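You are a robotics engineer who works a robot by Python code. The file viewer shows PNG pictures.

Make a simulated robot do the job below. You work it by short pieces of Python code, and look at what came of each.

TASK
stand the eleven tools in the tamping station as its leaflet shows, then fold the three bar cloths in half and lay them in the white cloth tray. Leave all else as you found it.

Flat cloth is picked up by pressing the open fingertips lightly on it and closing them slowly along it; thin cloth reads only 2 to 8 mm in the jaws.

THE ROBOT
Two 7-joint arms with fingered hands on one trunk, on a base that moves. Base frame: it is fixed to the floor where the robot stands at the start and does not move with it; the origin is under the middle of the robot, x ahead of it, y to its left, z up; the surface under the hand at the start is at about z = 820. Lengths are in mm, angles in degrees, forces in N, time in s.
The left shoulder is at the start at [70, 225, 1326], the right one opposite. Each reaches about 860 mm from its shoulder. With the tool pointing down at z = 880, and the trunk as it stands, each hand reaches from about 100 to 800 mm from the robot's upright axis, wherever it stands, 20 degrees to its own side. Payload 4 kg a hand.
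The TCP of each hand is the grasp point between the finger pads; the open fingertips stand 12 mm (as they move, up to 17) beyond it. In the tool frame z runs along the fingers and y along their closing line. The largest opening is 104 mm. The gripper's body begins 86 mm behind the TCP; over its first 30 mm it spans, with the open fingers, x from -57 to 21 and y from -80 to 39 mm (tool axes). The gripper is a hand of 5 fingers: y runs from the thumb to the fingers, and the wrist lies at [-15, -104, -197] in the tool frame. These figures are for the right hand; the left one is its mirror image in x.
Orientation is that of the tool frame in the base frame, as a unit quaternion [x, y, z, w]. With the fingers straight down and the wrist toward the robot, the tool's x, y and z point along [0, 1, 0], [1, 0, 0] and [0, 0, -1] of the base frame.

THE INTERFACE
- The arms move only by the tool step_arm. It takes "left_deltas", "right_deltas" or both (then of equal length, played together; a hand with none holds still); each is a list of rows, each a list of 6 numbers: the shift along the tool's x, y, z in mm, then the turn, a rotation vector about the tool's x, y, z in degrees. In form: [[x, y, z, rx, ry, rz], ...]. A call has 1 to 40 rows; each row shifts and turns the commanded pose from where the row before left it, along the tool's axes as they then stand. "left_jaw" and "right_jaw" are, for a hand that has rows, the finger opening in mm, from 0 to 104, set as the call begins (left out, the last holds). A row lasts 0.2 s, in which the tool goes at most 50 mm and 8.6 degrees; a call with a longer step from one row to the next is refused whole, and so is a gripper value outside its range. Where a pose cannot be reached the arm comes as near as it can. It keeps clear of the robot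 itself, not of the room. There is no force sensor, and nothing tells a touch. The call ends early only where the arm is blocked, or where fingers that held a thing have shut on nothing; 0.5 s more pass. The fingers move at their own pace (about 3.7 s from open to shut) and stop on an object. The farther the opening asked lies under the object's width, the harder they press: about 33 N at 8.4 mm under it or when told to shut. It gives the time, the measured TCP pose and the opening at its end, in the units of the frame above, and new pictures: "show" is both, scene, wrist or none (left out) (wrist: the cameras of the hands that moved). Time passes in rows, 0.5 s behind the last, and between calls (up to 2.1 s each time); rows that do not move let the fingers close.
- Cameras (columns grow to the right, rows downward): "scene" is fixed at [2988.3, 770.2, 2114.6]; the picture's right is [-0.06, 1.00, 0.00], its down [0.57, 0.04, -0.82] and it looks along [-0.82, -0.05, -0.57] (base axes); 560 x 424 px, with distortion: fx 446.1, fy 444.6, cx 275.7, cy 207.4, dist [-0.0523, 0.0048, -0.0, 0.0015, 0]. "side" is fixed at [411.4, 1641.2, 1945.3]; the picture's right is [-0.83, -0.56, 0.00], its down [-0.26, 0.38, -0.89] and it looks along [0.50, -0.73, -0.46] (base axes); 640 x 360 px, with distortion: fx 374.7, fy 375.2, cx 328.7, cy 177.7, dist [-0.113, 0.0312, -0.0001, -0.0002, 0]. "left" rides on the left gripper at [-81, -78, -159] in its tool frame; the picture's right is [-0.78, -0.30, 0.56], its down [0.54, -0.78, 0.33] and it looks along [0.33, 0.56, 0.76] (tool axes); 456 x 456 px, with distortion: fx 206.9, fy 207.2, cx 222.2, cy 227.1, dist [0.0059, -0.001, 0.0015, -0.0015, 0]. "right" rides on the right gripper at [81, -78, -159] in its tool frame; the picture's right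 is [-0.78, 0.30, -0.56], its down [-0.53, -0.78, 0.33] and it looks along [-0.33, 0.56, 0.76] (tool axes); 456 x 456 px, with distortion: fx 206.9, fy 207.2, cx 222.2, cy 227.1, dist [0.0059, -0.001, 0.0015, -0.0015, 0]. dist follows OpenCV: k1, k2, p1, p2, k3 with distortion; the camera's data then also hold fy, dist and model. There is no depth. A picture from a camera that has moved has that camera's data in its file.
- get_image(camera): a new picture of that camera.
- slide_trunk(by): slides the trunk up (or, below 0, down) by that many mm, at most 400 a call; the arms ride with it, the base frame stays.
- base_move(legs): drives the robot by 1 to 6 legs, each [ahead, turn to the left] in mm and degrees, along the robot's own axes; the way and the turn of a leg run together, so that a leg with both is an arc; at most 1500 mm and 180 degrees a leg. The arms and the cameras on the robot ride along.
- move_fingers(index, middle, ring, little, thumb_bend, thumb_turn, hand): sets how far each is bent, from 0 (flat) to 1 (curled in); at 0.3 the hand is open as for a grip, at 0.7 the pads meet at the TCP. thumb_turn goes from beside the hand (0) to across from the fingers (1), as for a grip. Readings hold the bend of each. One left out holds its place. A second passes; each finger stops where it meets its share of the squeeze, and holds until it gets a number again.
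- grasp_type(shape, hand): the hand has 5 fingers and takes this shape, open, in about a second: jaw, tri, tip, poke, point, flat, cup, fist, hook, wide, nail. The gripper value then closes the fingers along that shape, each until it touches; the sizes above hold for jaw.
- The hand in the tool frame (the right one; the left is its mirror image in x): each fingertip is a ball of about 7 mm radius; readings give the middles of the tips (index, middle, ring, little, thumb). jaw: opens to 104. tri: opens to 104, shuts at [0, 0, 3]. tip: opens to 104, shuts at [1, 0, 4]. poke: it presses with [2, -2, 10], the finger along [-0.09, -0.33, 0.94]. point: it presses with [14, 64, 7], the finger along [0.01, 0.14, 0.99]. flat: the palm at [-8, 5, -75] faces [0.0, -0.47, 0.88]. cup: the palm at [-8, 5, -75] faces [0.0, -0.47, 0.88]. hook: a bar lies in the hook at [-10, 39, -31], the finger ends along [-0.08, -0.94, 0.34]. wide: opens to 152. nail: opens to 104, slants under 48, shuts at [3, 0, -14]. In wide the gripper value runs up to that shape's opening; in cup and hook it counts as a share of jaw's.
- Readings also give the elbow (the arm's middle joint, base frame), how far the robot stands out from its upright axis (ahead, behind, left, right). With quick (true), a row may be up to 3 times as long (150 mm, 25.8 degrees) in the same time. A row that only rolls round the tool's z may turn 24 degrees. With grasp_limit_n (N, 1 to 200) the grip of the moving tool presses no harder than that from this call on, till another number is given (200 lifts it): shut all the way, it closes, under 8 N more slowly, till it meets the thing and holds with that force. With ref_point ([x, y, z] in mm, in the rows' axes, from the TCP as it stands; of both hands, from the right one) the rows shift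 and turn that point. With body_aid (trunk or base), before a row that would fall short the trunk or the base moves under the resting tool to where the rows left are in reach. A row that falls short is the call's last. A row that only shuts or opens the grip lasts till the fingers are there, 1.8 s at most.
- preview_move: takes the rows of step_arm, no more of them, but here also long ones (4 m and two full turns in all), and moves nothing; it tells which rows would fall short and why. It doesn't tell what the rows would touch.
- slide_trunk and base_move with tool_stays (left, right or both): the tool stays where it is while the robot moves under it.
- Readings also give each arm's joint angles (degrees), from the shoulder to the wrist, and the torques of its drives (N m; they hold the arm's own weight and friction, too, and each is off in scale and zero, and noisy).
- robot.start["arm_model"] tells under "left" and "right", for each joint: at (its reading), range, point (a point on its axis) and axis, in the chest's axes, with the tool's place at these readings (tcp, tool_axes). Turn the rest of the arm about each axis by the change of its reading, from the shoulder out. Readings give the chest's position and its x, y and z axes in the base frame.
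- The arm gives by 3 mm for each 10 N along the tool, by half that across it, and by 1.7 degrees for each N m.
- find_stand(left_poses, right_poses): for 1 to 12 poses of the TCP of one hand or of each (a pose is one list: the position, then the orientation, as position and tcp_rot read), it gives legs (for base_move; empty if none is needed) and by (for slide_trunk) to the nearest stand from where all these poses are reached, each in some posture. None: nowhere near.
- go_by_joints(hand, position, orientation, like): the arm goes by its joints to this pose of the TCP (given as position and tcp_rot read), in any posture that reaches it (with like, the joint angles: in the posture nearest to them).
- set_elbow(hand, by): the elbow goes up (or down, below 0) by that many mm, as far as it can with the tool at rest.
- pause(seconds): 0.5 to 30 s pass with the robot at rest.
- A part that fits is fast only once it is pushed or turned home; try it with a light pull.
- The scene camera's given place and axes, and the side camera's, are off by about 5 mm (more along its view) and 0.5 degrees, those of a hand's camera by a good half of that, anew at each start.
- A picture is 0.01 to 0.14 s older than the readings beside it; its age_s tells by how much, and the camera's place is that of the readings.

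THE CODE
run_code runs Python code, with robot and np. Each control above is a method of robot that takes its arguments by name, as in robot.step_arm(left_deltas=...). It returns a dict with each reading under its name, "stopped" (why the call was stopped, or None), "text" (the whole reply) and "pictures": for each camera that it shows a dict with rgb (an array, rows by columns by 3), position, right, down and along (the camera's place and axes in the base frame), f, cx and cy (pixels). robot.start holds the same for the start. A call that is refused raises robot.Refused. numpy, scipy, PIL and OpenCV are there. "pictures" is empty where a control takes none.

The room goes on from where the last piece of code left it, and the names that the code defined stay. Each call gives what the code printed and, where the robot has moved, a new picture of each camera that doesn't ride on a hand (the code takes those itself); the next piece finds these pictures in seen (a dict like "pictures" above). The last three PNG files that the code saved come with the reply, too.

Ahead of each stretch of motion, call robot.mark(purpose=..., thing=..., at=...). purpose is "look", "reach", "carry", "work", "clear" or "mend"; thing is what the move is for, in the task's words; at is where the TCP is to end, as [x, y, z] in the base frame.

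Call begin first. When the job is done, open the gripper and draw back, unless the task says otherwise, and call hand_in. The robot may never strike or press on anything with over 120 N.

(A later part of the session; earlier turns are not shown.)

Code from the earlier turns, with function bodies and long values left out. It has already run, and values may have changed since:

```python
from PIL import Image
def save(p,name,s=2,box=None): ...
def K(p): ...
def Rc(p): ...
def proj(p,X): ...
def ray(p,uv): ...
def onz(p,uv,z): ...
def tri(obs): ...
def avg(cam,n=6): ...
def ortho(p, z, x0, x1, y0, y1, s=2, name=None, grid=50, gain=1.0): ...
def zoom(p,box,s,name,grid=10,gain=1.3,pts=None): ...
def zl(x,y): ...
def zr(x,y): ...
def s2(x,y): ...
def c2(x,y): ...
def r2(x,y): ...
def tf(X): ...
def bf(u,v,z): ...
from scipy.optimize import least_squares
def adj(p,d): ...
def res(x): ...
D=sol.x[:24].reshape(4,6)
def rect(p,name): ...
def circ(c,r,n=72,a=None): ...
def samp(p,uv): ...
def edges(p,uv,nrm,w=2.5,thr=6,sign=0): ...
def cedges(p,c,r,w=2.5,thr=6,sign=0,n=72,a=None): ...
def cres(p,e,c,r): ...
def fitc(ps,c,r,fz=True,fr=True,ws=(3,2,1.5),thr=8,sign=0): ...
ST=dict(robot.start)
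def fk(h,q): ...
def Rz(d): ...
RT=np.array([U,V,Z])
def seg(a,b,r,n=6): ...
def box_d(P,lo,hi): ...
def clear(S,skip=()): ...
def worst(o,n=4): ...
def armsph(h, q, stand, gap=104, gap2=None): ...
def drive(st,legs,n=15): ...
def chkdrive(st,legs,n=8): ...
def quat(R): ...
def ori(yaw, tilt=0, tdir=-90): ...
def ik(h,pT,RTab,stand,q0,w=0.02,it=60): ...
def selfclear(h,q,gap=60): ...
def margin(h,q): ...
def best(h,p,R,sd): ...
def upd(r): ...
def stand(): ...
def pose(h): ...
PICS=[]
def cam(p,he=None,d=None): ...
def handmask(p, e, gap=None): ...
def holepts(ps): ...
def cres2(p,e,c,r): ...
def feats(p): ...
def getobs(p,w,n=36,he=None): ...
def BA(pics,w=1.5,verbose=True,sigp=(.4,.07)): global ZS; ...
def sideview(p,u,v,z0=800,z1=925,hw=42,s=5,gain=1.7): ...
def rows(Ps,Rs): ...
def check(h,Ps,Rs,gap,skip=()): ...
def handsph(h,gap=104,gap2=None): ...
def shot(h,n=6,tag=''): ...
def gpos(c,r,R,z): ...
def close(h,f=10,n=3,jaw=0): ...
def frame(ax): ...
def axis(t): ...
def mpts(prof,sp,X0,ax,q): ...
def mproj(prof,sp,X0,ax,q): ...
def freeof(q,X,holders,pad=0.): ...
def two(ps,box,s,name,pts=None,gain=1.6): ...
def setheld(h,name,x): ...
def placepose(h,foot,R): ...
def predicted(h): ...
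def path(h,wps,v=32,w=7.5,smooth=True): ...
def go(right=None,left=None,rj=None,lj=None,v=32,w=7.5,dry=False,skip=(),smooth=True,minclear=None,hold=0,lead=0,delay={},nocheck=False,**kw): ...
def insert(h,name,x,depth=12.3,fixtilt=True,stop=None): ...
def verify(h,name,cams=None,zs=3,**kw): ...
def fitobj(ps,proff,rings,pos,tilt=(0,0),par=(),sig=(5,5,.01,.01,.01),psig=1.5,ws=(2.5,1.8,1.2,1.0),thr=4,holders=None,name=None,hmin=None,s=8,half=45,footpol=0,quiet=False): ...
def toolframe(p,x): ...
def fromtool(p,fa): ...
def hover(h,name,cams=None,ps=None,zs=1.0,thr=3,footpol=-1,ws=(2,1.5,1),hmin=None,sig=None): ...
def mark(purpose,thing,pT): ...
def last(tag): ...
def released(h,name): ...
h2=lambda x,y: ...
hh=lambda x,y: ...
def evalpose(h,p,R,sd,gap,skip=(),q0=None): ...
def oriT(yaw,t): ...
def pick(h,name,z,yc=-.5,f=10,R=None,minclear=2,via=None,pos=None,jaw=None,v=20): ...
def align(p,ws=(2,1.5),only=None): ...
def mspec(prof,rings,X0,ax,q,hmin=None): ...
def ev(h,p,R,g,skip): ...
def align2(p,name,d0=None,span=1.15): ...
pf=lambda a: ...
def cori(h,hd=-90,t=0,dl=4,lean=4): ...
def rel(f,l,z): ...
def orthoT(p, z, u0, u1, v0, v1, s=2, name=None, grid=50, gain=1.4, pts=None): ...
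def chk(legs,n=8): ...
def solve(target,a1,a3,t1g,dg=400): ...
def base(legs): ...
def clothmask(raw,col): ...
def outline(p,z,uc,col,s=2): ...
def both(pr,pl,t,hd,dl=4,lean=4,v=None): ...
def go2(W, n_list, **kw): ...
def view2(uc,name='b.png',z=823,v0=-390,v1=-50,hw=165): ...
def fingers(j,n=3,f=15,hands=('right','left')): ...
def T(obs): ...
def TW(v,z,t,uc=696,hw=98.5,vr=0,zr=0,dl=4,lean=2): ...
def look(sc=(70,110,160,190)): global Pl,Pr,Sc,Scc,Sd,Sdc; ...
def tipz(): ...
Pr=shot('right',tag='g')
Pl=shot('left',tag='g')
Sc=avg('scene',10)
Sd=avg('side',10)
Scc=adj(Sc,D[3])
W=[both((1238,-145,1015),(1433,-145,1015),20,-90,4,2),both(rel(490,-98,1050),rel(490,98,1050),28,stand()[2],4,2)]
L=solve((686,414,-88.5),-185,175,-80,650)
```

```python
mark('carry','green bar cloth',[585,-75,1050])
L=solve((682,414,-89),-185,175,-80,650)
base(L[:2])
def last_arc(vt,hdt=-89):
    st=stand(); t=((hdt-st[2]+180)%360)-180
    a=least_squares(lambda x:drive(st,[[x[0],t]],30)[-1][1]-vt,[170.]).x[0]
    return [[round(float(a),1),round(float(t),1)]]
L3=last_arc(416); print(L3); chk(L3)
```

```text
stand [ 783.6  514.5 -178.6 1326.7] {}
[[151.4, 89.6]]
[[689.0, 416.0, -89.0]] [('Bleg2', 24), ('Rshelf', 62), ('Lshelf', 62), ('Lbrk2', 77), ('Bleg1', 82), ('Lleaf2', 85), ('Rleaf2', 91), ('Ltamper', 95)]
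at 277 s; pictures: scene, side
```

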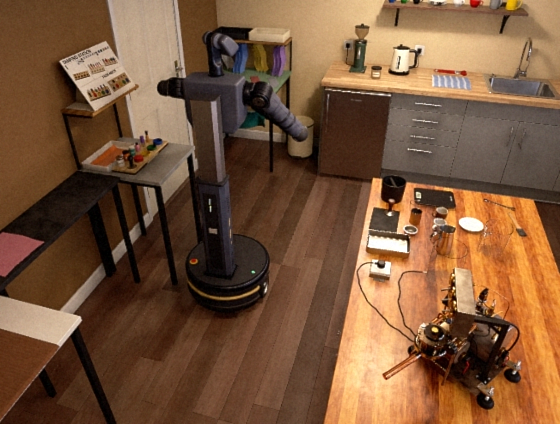

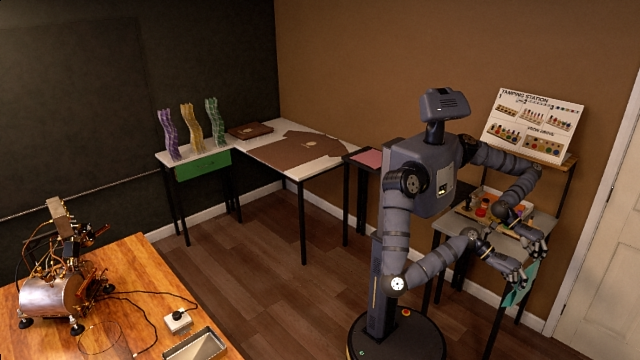

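```python
Sd=avg('side',10); zoom(Sd,(480,230,570,330),9,'b.png',gain=1.8)
L3=last_arc(422,-88.5); print(L3); chk(L3)
base(L3)
for h in('right','left'): print(pose(h)[0].round(1),ST[h+'_finger_gap'],np.array(ST[h+'_fingertips'])[[0,1,4]].tolist())
Pr=shot('right',tag='g'); Pl=shot('left',tag='g')
two([Pr,Pl],[(0,80,330,400),(126,80,456,400)],2.3,'a.png',gain=2)
Sc=avg('scene',10); zoom(Sc,(80,100,180,190),9,'c.png',gain=1.6)
```

```text
[[141.8, 90.1]]
[[696.0, 422.0, -88.0]] [('Bleg2', 26), ('Rshelf', 65), ('Lshelf', 67), ('Lbrk2', 83), ('Lleaf2', 86), ('Bleg1', 91), ('Rleaf2', 94), ('Ltamper', 95)]
stand [ 695.1  417.7  -87.2 1326.7] {}
[ 621.2  -76.6 1048.2] 9.9 [[10.7, 10.5, 4.3], [-9.5, 15.2, 1.7], [-0.1, -0.4, 0.2]]
[ 817.4  -67.7 1048.4] 1.7 [[-6.5, -4.8, 1.3], [9.3, 11.0, 3.2], [2.7, -2.9, -0.7]]
at 288 s; pictures: scene, side, b.png, a.png, c.png
```

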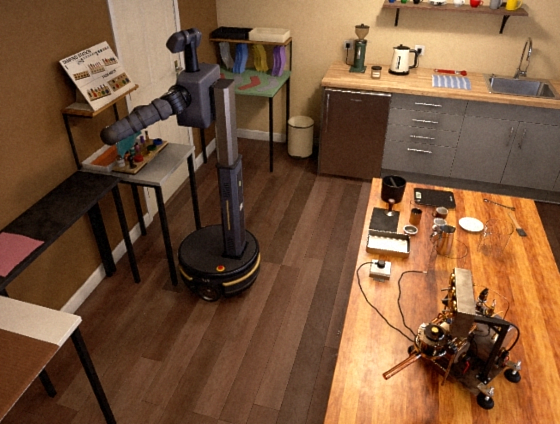

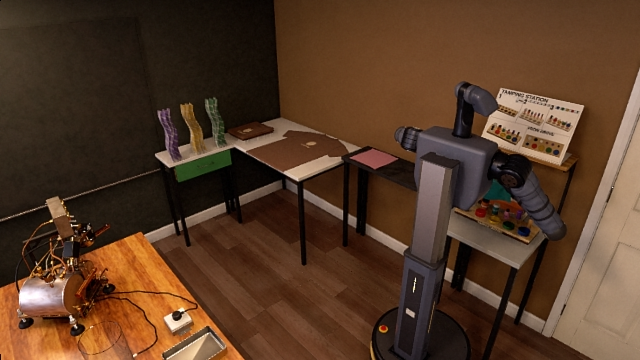

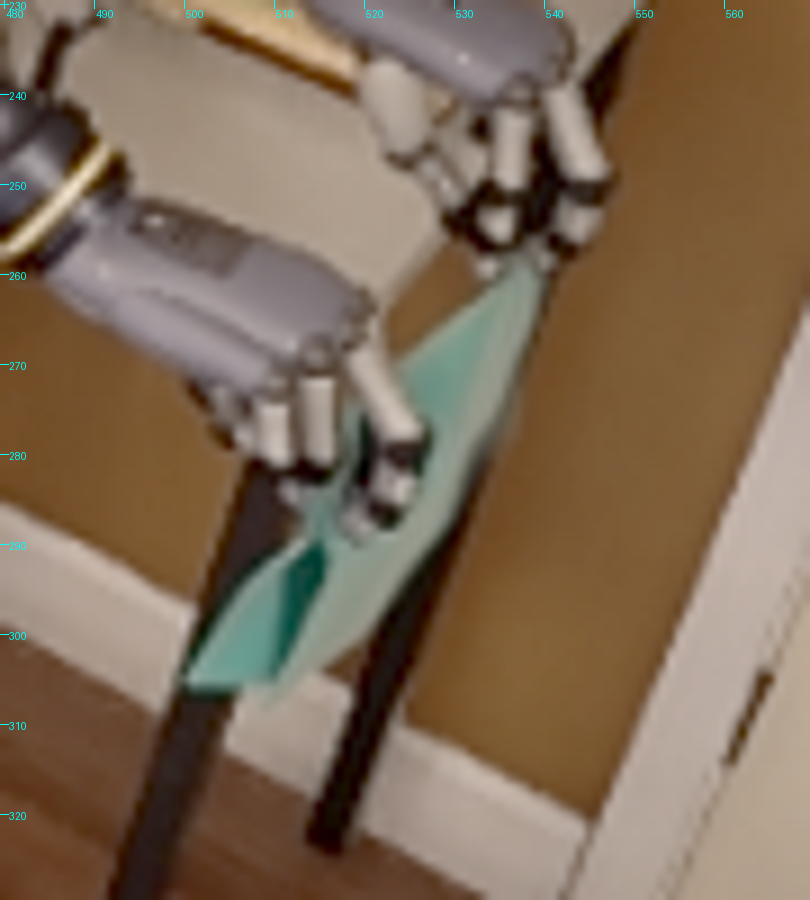

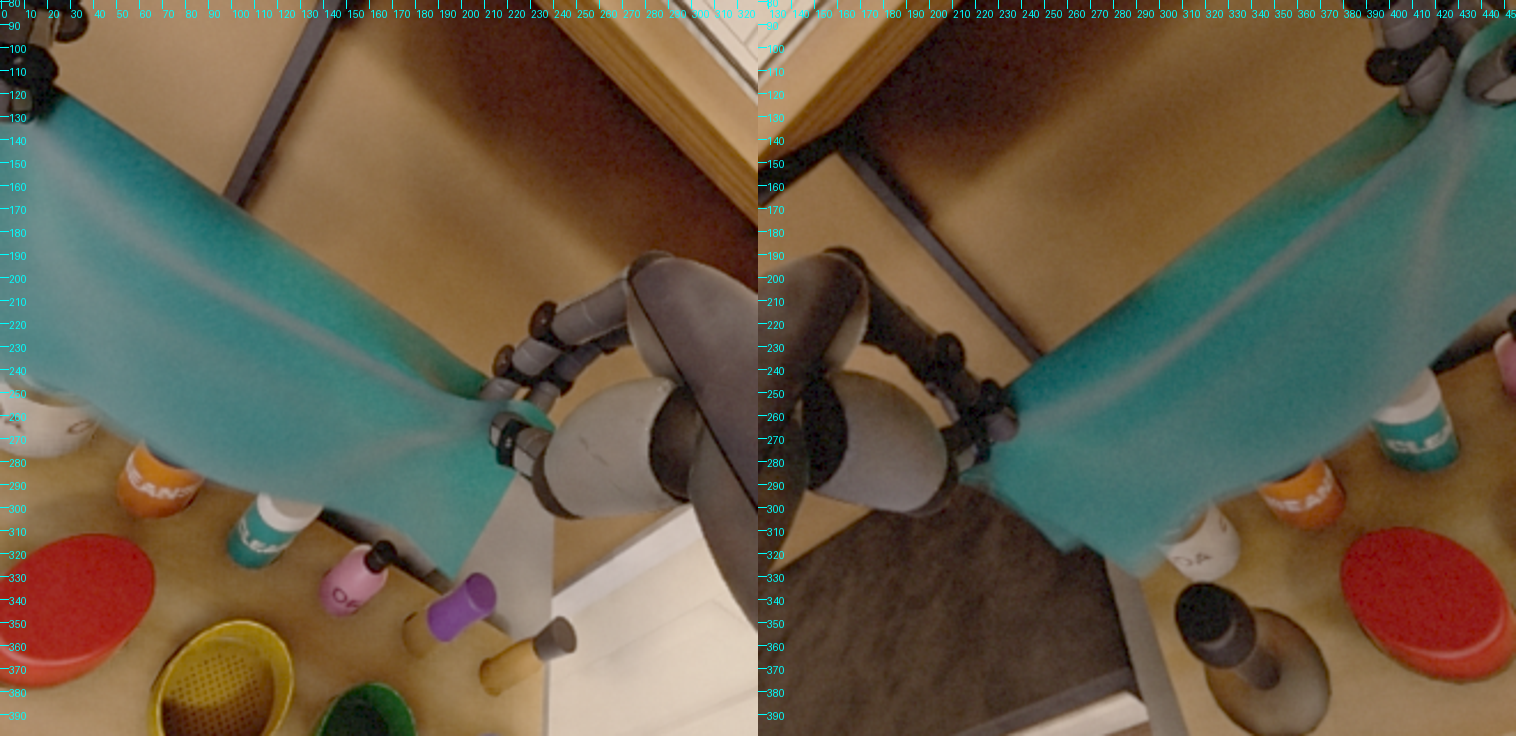

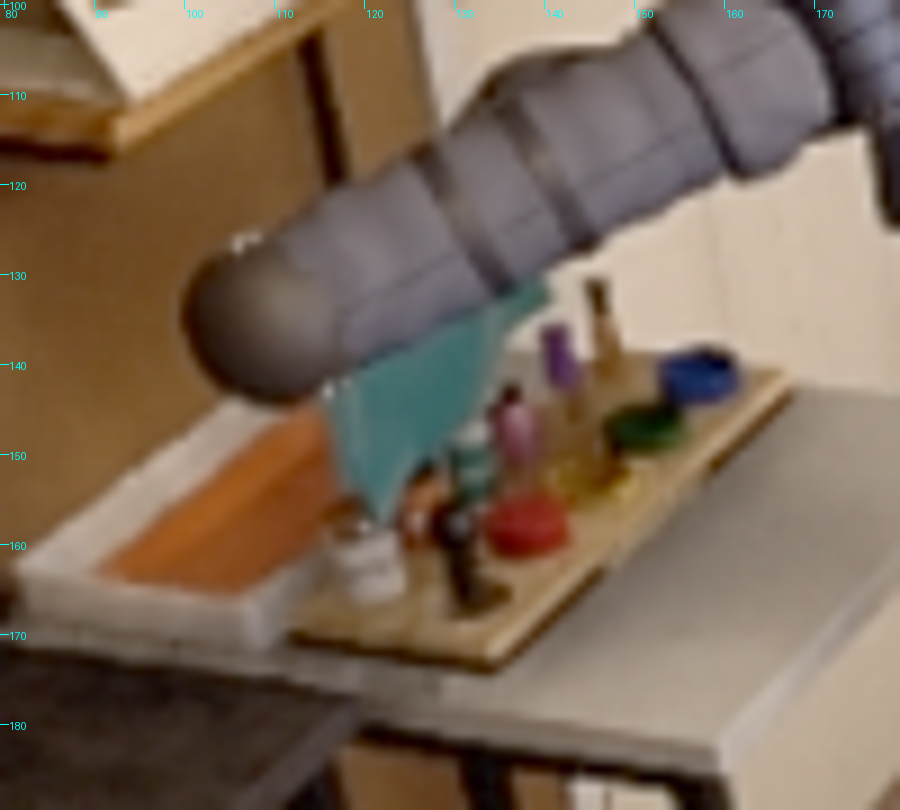

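```python
Sd=avg('side',10); Scc=adj(Sc,D[3]); Sdc=adj(Sd,D[2])
two([Pr,Pl],[(140,260,240,360),(220,260,320,360)],7,'a.png',gain=1.6)
zoom(Sc,(105,125,150,165),18,'b.png',gain=1.4); zoom(Sd,(470,165,530,220),14,'c.png',gain=1.6)
print('FL',T([(cam(Pl),np.array([291,331.])),(Scc,np.array([122,158]))]))
print('BL',T([(cam(Pl),np.array([259,320.])),(Scc,np.array([118,155.5]))]))
print('R',T([(cam(Pr),np.array([198,332.])),(Scc,np.array([141,132.5]))]))
```

```text
FL (array([824.2, -73.8, 907.6]), [[-1.0, -1.2], [0.3, 0.1]])
BL (array([848.4, -81.4, 937. ]), [[0.7, 1.0], [-0.2, -0.1]])
R (array([579.9, -80.7, 956.7]), [[0.5, -2.4], [0.4, 0.2]])
at 292 s; pictures: a.png, b.png, c.png
```

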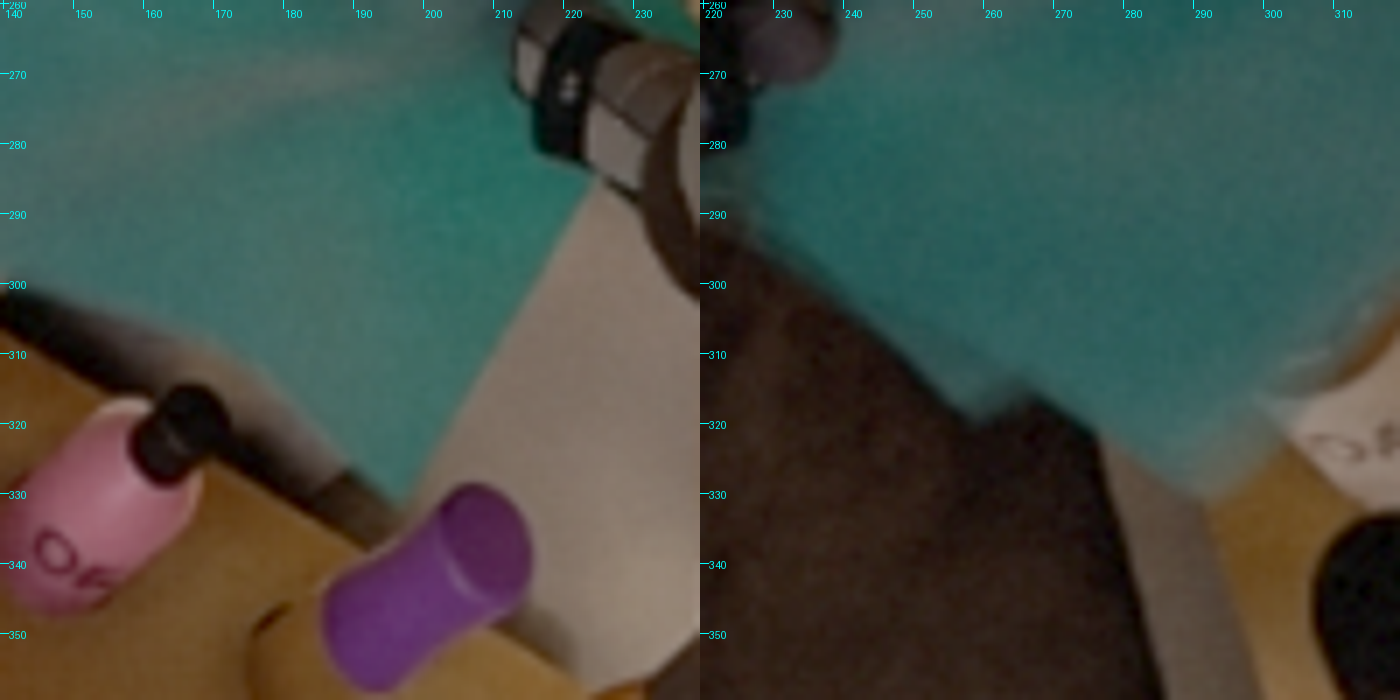

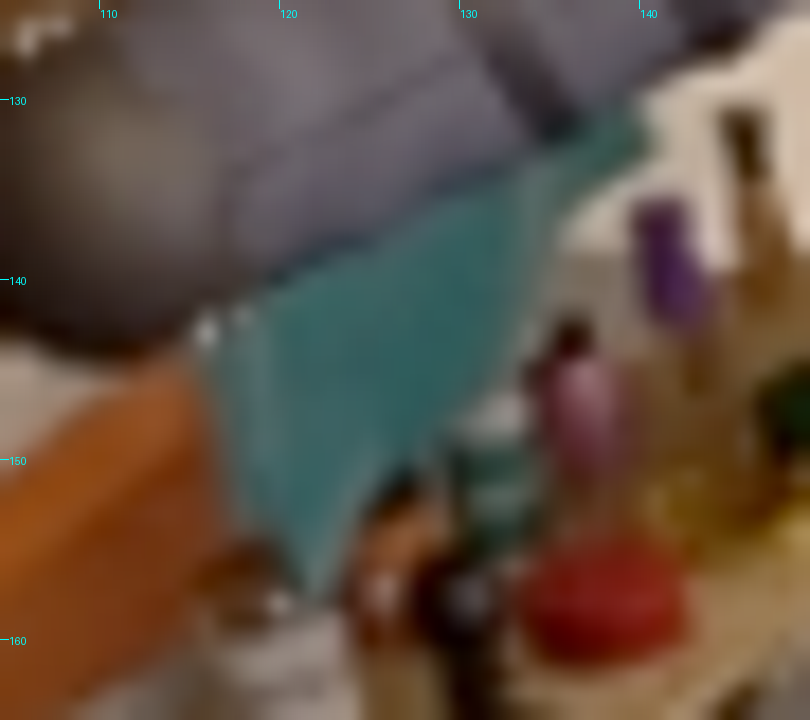

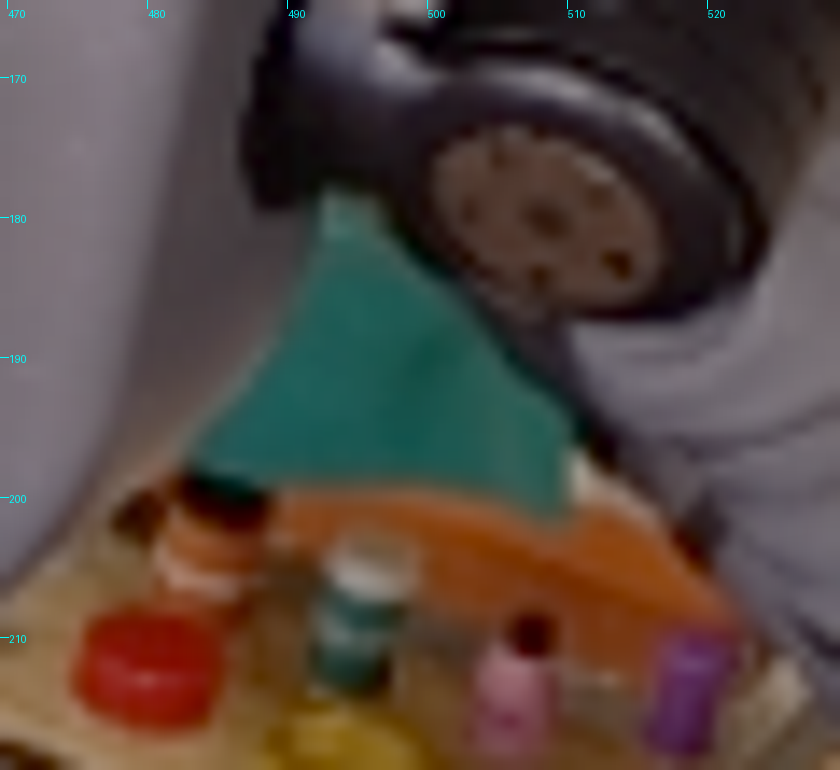

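```python
W=[TW(-150,1066,40,uc=703,hw=97.5,zr=-14),TW(-205,1035,41,uc=696,hw=97,zr=-22),TW(-275,1006,38,uc=691,hw=96.7,zr=-25),TW(-303,993,35,uc=690,hw=96.7,zr=-26)]
mark('carry','green bar cloth',[593,-303,967])
go2(W,[4,3,3,2],minclear=18)
look((60,100,160,190))
```

```text
right rows 14 margin 12 ikerr 0.1 q [39.0, 24.0, -54.0, 79.0, -21.0, -41.0, 71.0] [('shelf', 46, 6), ('wall', 47, 14), ('leaf2', 75, 6), ('trayB', 97, 14), ('purple', 99, 12)]
left rows 14 margin 12 ikerr 0.0 q [69.0, 22.0, -100.0, 76.0, -10.0, -48.0, 102.0] [('shelf', 31, 7), ('brk2', 35, 8), ('wall', 49, 14), ('post2', 51, 14), ('leaf2', 60, 7)]
right at [ 593.2 -302.8  967.3] err [-0.1  0.2  0.3] rot err [-0.1  -0.18  0.06] gap 9.9 q [38.0, 24.0, -53.0, 79.0, -21.0, -41.0, 71.0] chest z 1327.5
left at [ 786.  -302.8  992.8] err [-0.7  0.2 -0.2] rot err [-0.05  0.09 -0.19] gap 1.7 q [69.0, 22.0, -100.0, 75.0, -10.0, -48.0, 102.0] chest z 1327.5
[[10.7, 10.5, 4.3], [-9.5, 15.2, 1.7], [-0.1, -0.4, 0.2]]
[[-6.5, -4.8, 1.3], [9.3, 11.0, 3.2], [3.3, -0.4, -1.6]]
at 296 s; pictures: scene, side, a.png, b.png
```

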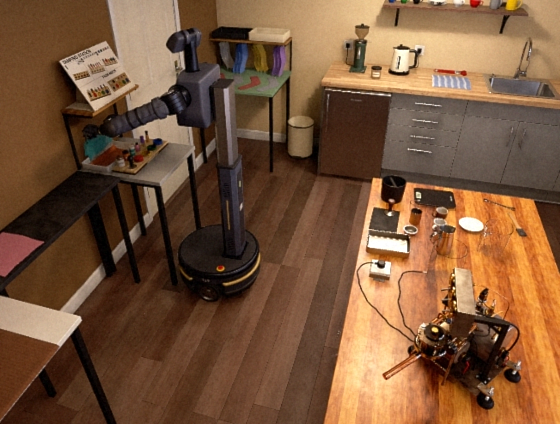

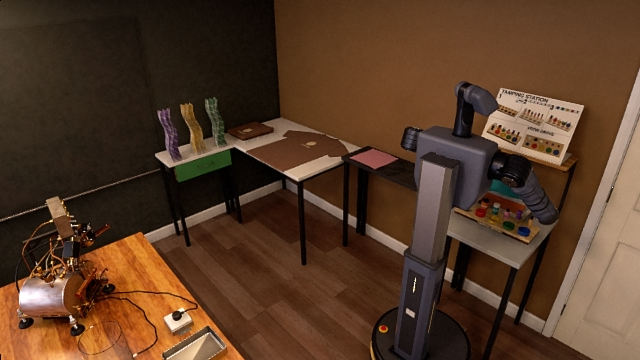

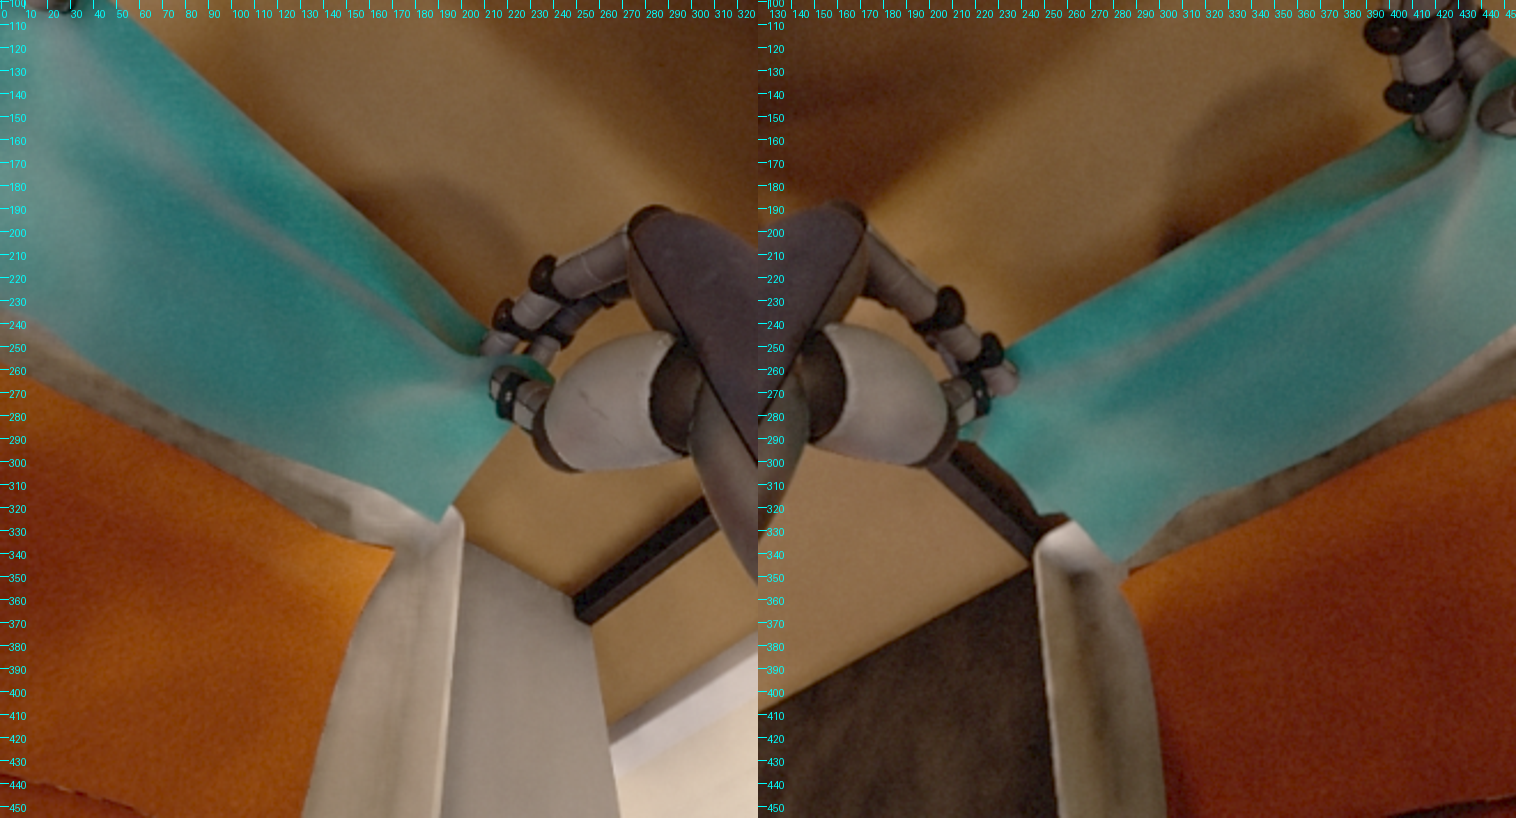

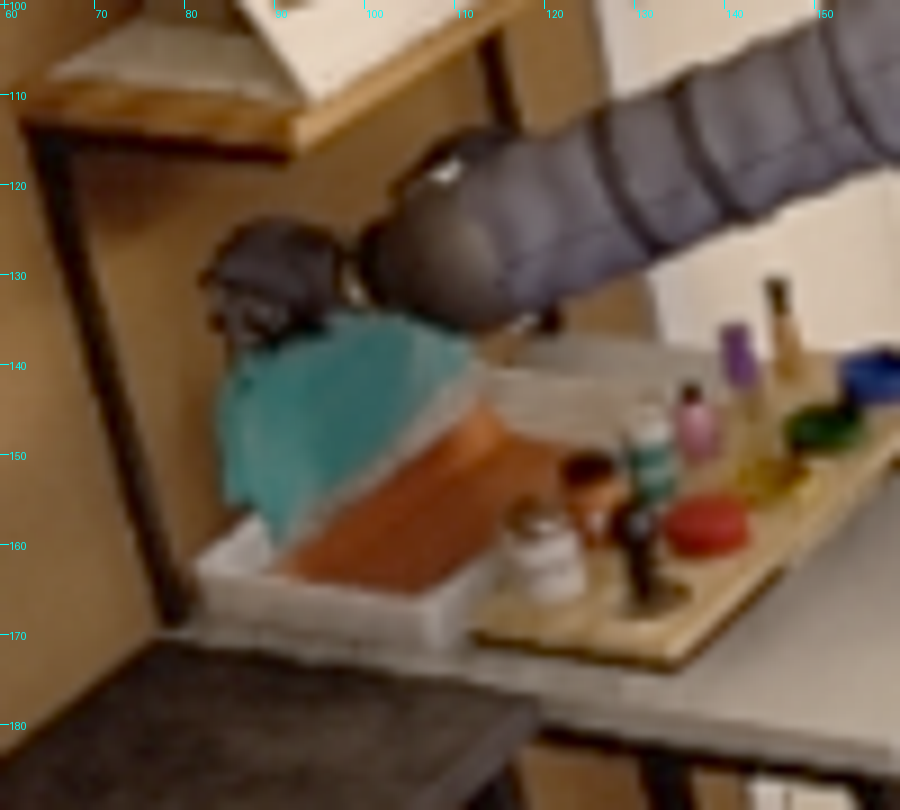

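```python
print('FL',T([(cam(Pl),np.array([284,346.])),(Scc,np.array([90.3,160.8]))]))
print('BL',T([(cam(Pl),np.array([249,324.])),(Scc,np.array([85,155.3]))]))
print('R',T([(cam(Pr),np.array([190.5,327.])),(Scc,np.array([112,140]))]))
for z in(865,875,885): print(z,(RT@onz(cam(Pr),np.array([190.5,327.]),z)).round(0))
sd=stand()
for v,z,t in[(-298,955,30),(-255,905,18),(-222,858,6),(-210,856,3),(-208,854,0),(-205,854,-5)]:
    a,b=TW(v,z,t,uc=692); print(v,z,t,[ (float(np.round(x[0][3])),float(np.round(x[1],1)),x[2]) for x in (evalpose('right',a[0],a[1],sd,22),evalpose('left',b[0],b[1],sd,22))])
```

```text
FL (array([ 809.3, -316.9,  847.5]), [[-0.2, -0.2], [0.0, 0.0]])
BL (array([ 828.1, -328.3,  892.7]), [[-0.2, -0.3], [0.1, 0.1]])
R (array([ 557.6, -324.9,  865.6]), [[0.1, -0.3], [0.0, 0.0]])
865 [ 557. -325.  865.]
875 [ 563. -315.  875.]
885 [ 569. -305.  885.]
-298 955 30 [(78.0, 0.0, [('wall', 45), ('shelf', 68), ('trayN', 87)]), (71.0, 0.0, [('wall', 45), ('post2', 49), ('shelf', 67)])]
-255 905 18 [(80.0, 0.0, [('trayN', 53), ('trayF', 65), ('table', 68)]), (73.0, 0.0, [('trayFar', 57), ('white', 63), ('trayF', 65)])]
-222 858 6 [(76.0, 0.0, [('trayF', 17), ('table', 24), ('trayN', 31)]), (69.0, 0.0, [('trayF', 17), ('table', 24), ('white', 26)])]
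-210 856 3 [(77.0, 0.0, [('trayF', 8), ('table', 23), ('pink', 27)]), (71.0, 0.0, [('trayF', 8), ('white', 17), ('table', 23)])]
-208 854 0 [(76.0, 0.0, [('trayF', 6), ('table', 21), ('trayN', 27)]), (69.0, 0.0, [('trayF', 6), ('white', 19), ('table', 21)])]
-205 854 -5 [(73.0, 0.0, [('trayF', 5), ('table', 20), ('trayN', 25)]), (66.0, 0.0, [('trayF', 5), ('table', 20), ('white', 22)])]
at 296 s; pictures: none, as the robot has not moved
```

```python
mark('work','green bar cloth',[596,-228,866])
k=dict(uc=693,hw=97)
W=[TW(-299,978,33,vr=3,zr=-21,**k),TW(-294,960,31,vr=5,zr=-15,**k),TW(-287,942,28,vr=9,zr=-10,**k),TW(-255,903,18,vr=5,zr=-5,**k),TW(-229,869,9,vr=1,zr=-2,**k)]
go2(W,[1,1,1,3,3],minclear=10)
look()
view2(696,'c.png',840,v0=-370,v1=-130,hw=175)
```

```text
right rows 11 margin 45 ikerr 0.0 q [39.0, 25.0, -60.0, 77.0, 9.0, -51.0, 57.0] [('trayF', 29, 11), ('table', 33, 11), ('trayN', 38, 11), ('pink', 42, 11), ('purple', 44, 11)]
left rows 11 margin 40 ikerr 0.0 q [68.0, 19.0, -107.0, 71.0, 21.0, -42.0, 88.0] [('trayF', 34, 11), ('table', 36, 11), ('white', 37, 11), ('trayFar', 41, 11), ('wall', 49, 0)]
right at [ 595.3 -227.7  867.2] err [-0.7  0.3  0.2] rot err [-0.13  0.2  -0.13] gap 9.9 q [39.0, 25.0, -60.0, 78.0, 9.0, -51.0, 57.0] chest z 1326.8
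left at [ 789.3 -228.6  868.8] err [-0.7  0.4 -0.2] rot err [-0.24 -0.04 -0.12] gap 1.7 q [68.0, 19.0, -107.0, 71.0, 20.0, -42.0, 89.0] chest z 1326.8
[[10.7, 10.5, 4.3], [-9.5, 15.2, 1.7], [-0.1, -0.4, 0.2]]
[[-6.5, -4.8, 1.3], [9.3, 11.0, 3.2], [3.3, -0.4, -1.6]]
at 298 s; pictures: scene, side, a.png, b.png, c.png
```

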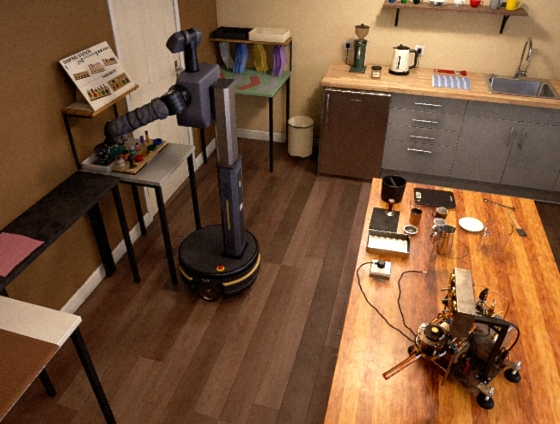

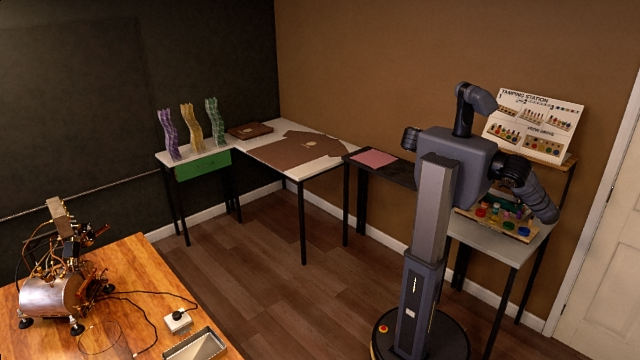

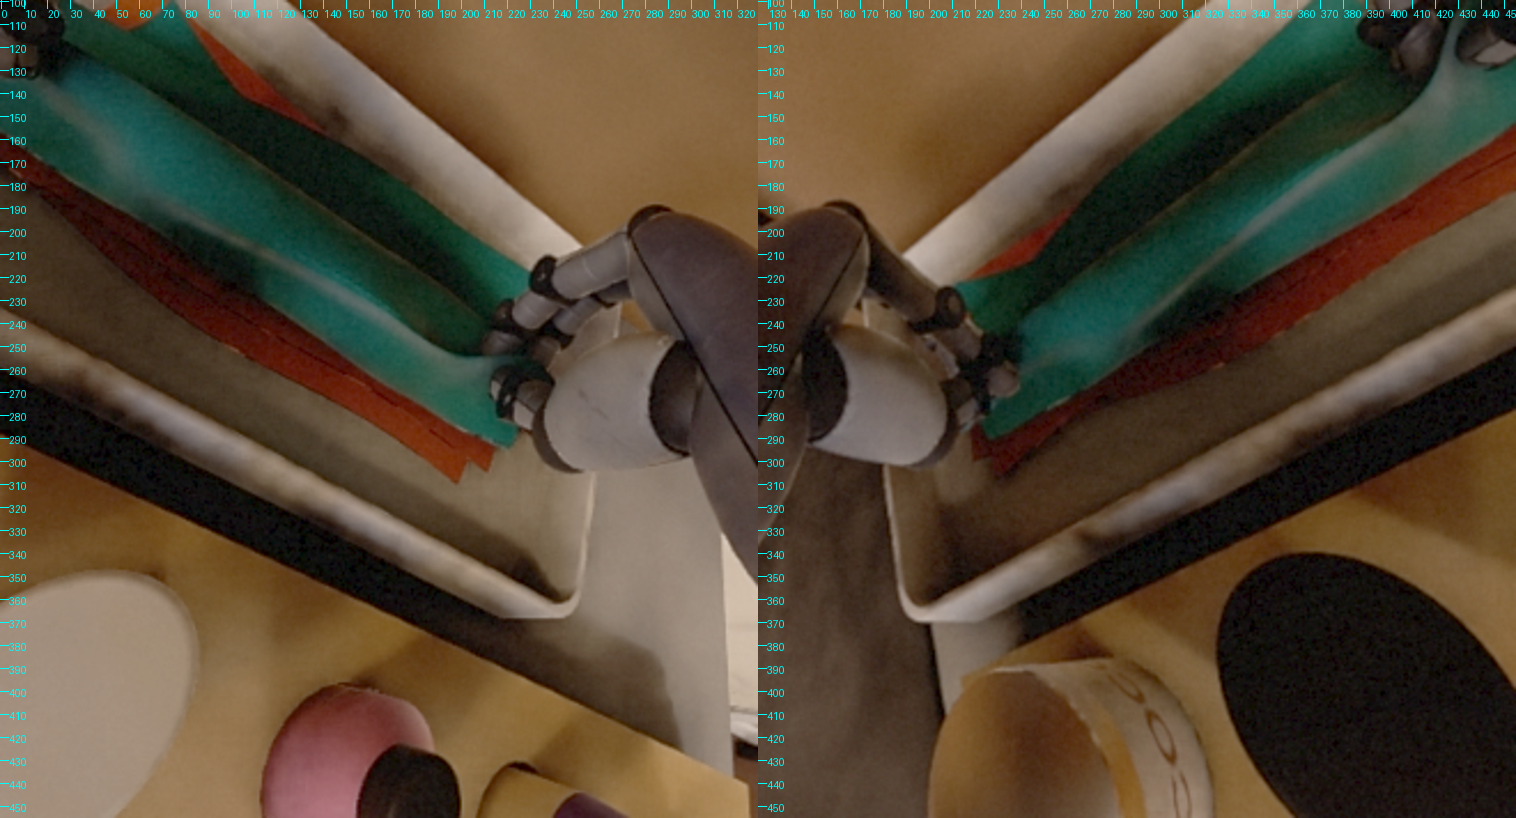

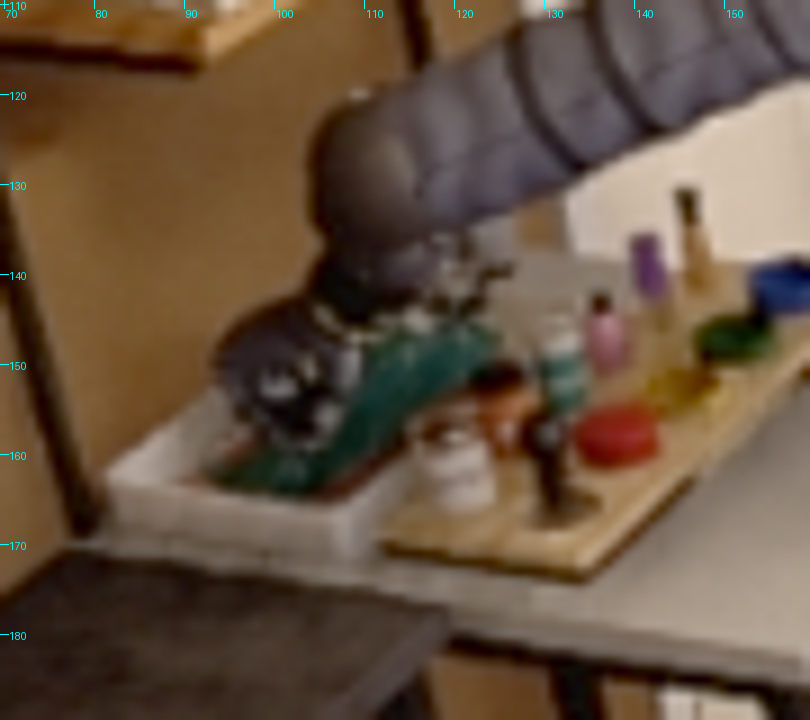

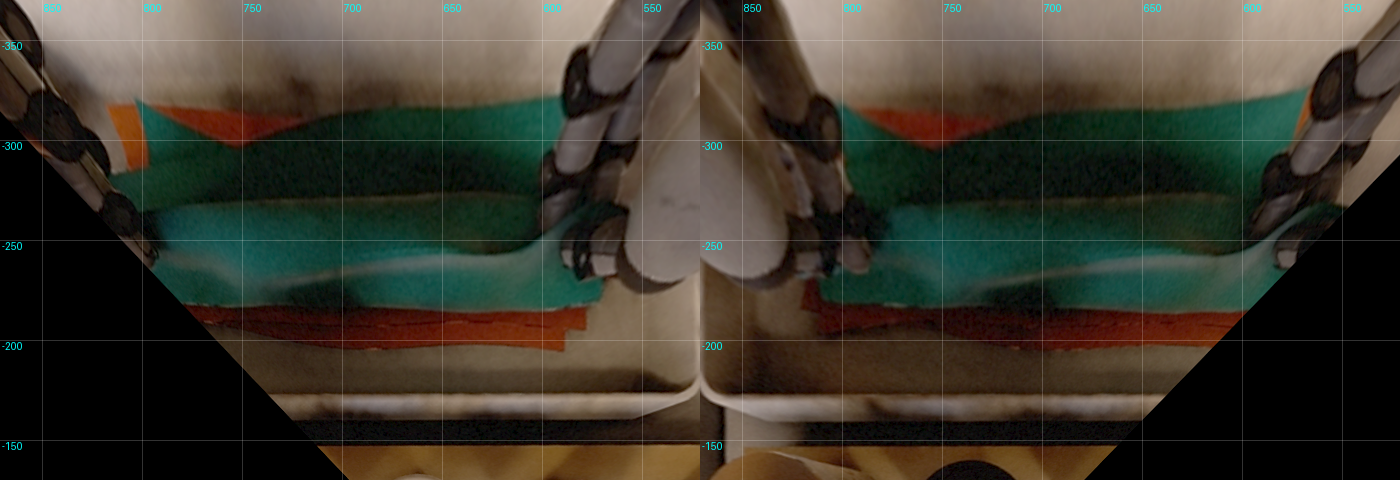

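```python
Pr=shot('right',12,tag='g'); Pl=shot('left',12,tag='g')
two([Pr,Pl],[(0,60,150,200),(170,170,320,310)],5,'a.png',gain=2.4)
two([Pr,Pl],[(120,160,270,300),(306,50,456,190)],5,'b.png',gain=2.4)
zoom(Sc,(82,140,127,175),20,'c.png',gain=2)
```

```text
at 298 s; pictures: a.png, b.png, c.png
```

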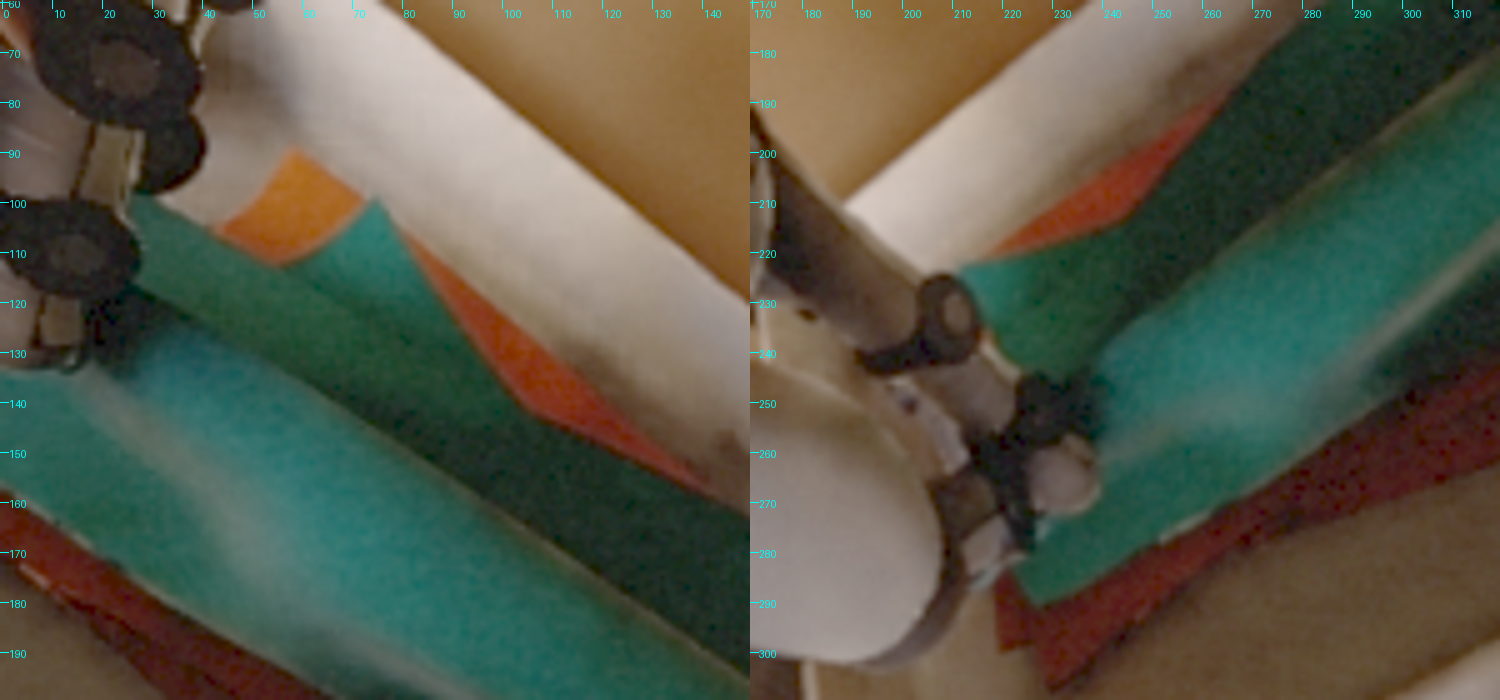

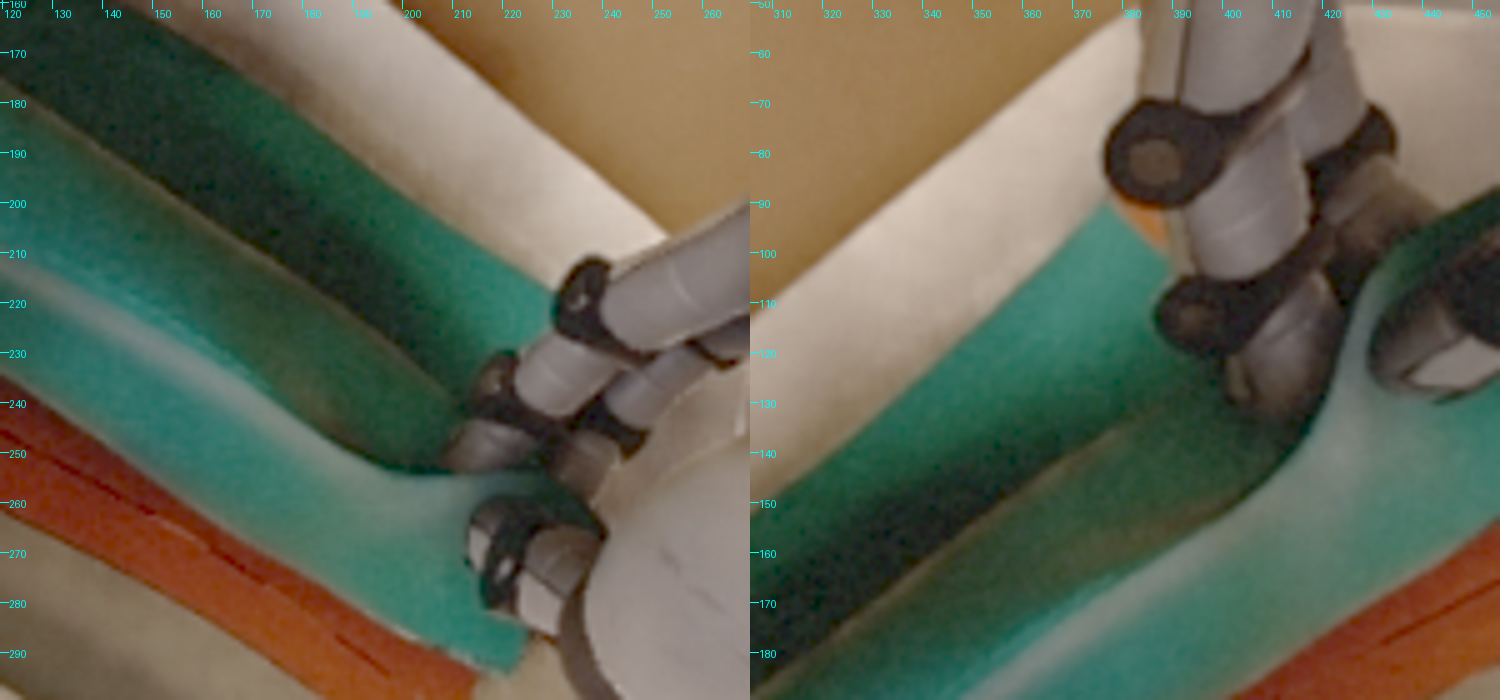

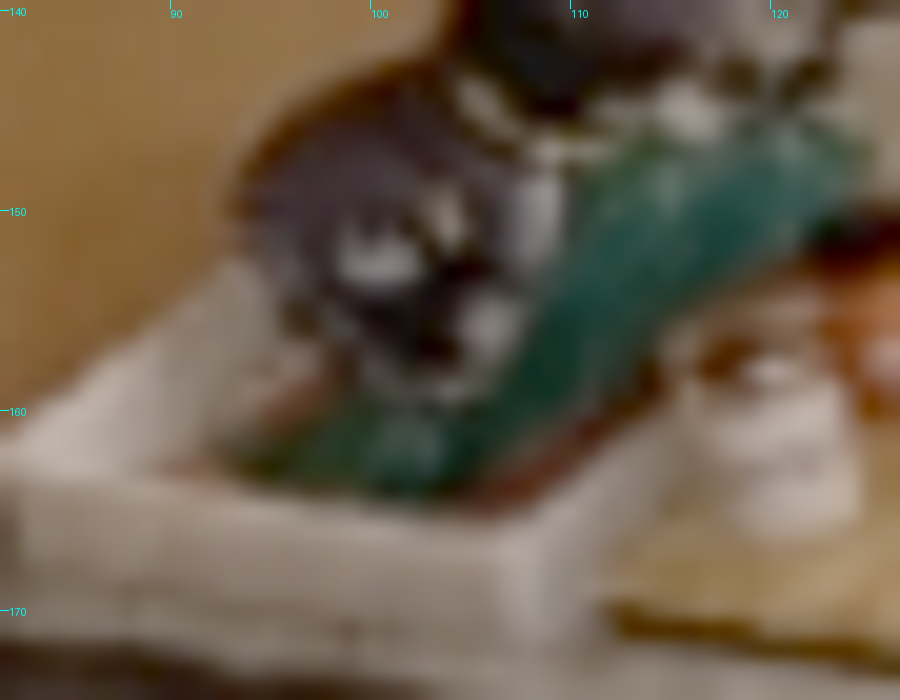

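```python
print([(i,p['hand'],p['t']) for i,p in enumerate(PICS)][-8:])
Hr,Hl=[p for p in PICS if abs(p['t']-296)<1][-2:]
print(Hr['hand'],Hl['hand'])
def gmask(p):
    a=p['rgb'].astype(float); return (a[...,1]-a[...,0]>12)
def lower_edge(p,cols):
    m=gmask(p); o=[]
    for c in cols:
        r=np.nonzero(m[100:400,c])[0]
        if len(r): o.append((c,100+r.max()+.5))
    return np.array(o,float)
er=lower_edge(Hr,range(0,192,2)); el=lower_edge(Hl,range(284,456,1))
cr,cl=cam(Hr),cam(Hl)
for q in er[::8]:
    zs=np.arange(820,930,.5); X=np.array([onz(cr,q,z) for z in zs]); uv=proj(cl,X)
    d=np.abs(uv[:,1]-np.interp(uv[:,0],el[:,0],el[:,1],left=1e3,right=1e3)); i=d.argmin(); print(q,(RT@X[i]).round(0),d[i].round(1))
two([Hr,Hl],[(0,80,260,360),(196,80,456,360)],3,'a.png',gain=2)
```

```text
[(140, 'right', 285.2), (141, 'left', 285.2), (142, 'right', 295.0), (143, 'left', 295.0), (144, 'right', 298.2), (145, 'left', 298.2), (146, 'right', 298.2), (147, 'left', 298.2)]
Traceback (most recent call last):
  File "code123", line 2, in <module>
    Hr,Hl=[p for p in PICS if abs(p['t']-296)<1][-2:]
    ^^^^^
ValueError: not enough values to unpack (expected 2, got 0)
at 298 s; pictures: none, as the robot has not moved
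```

```python
Hr,Hl=PICS[142],PICS[143]
def gmask(p):
    a=p['rgb'].astype(float); return (a[...,1]-a[...,0]>12)
def lower_edge(p,cols):
    m=gmask(p); o=[]
    for c in cols:
        r=np.nonzero(m[100:400,c])[0]
        if len(r): o.append((c,100+r.max()+.5))
    return np.array(o,float)
er=lower_edge(Hr,range(0,192,2)); el=lower_edge(Hl,range(284,456,1))
cr,cl=cam(Hr),cam(Hl)
for q in er[::8]:
    zs=np.arange(820,930,.5); X=np.array([onz(cr,q,z) for z in zs]); uv=proj(cl,X)
    d=np.abs(uv[:,1]-np.interp(uv[:,0],el[:,0],el[:,1],left=1e3,right=1e3)); i=d.argmin(); print(q,(RT@X[i]).round(0),d[i].round(1))
two([Hr,Hl],[(0,80,260,360),(196,80,456,360)],3,'a.png',gain=2)
Image.fromarray(np.vstack([orthoT(cam(Pr),838,530,860,-350,-170,4,gain=2.4)[0],orthoT(cam(Pl),838,530,860,-350,-170,4,gain=2.4)[0]])).save('b.png')
```

```text
[  0.  232.5] [ 768. -320.  860.] 0.0
[ 16.  238.5] [ 752. -315.  868.] 0.0
[ 32.  251.5] [ 745. -336.  840.] 0.0
[ 48.  262.5] [ 721. -318.  858.] 0.0
[ 64.  271.5] [ 705. -317.  858.] 0.0
[ 80.  280.5] [ 688. -316.  858.] 0.0
[ 96.  287.5] [ 672. -316.  860.] 0.0
[112.  293.5] [ 655. -312.  867.] 0.0
[128.  299.5] [ 639. -314.  868.] 0.0
[144.  305.5] [ 621. -316.  869.] 0.1
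[160.  310.5] [ 599. -328.  862.] 2.8
[176.  319.5] [ 558. -369.  820.] 773.0
at 298 s; pictures: a.png, b.png
```

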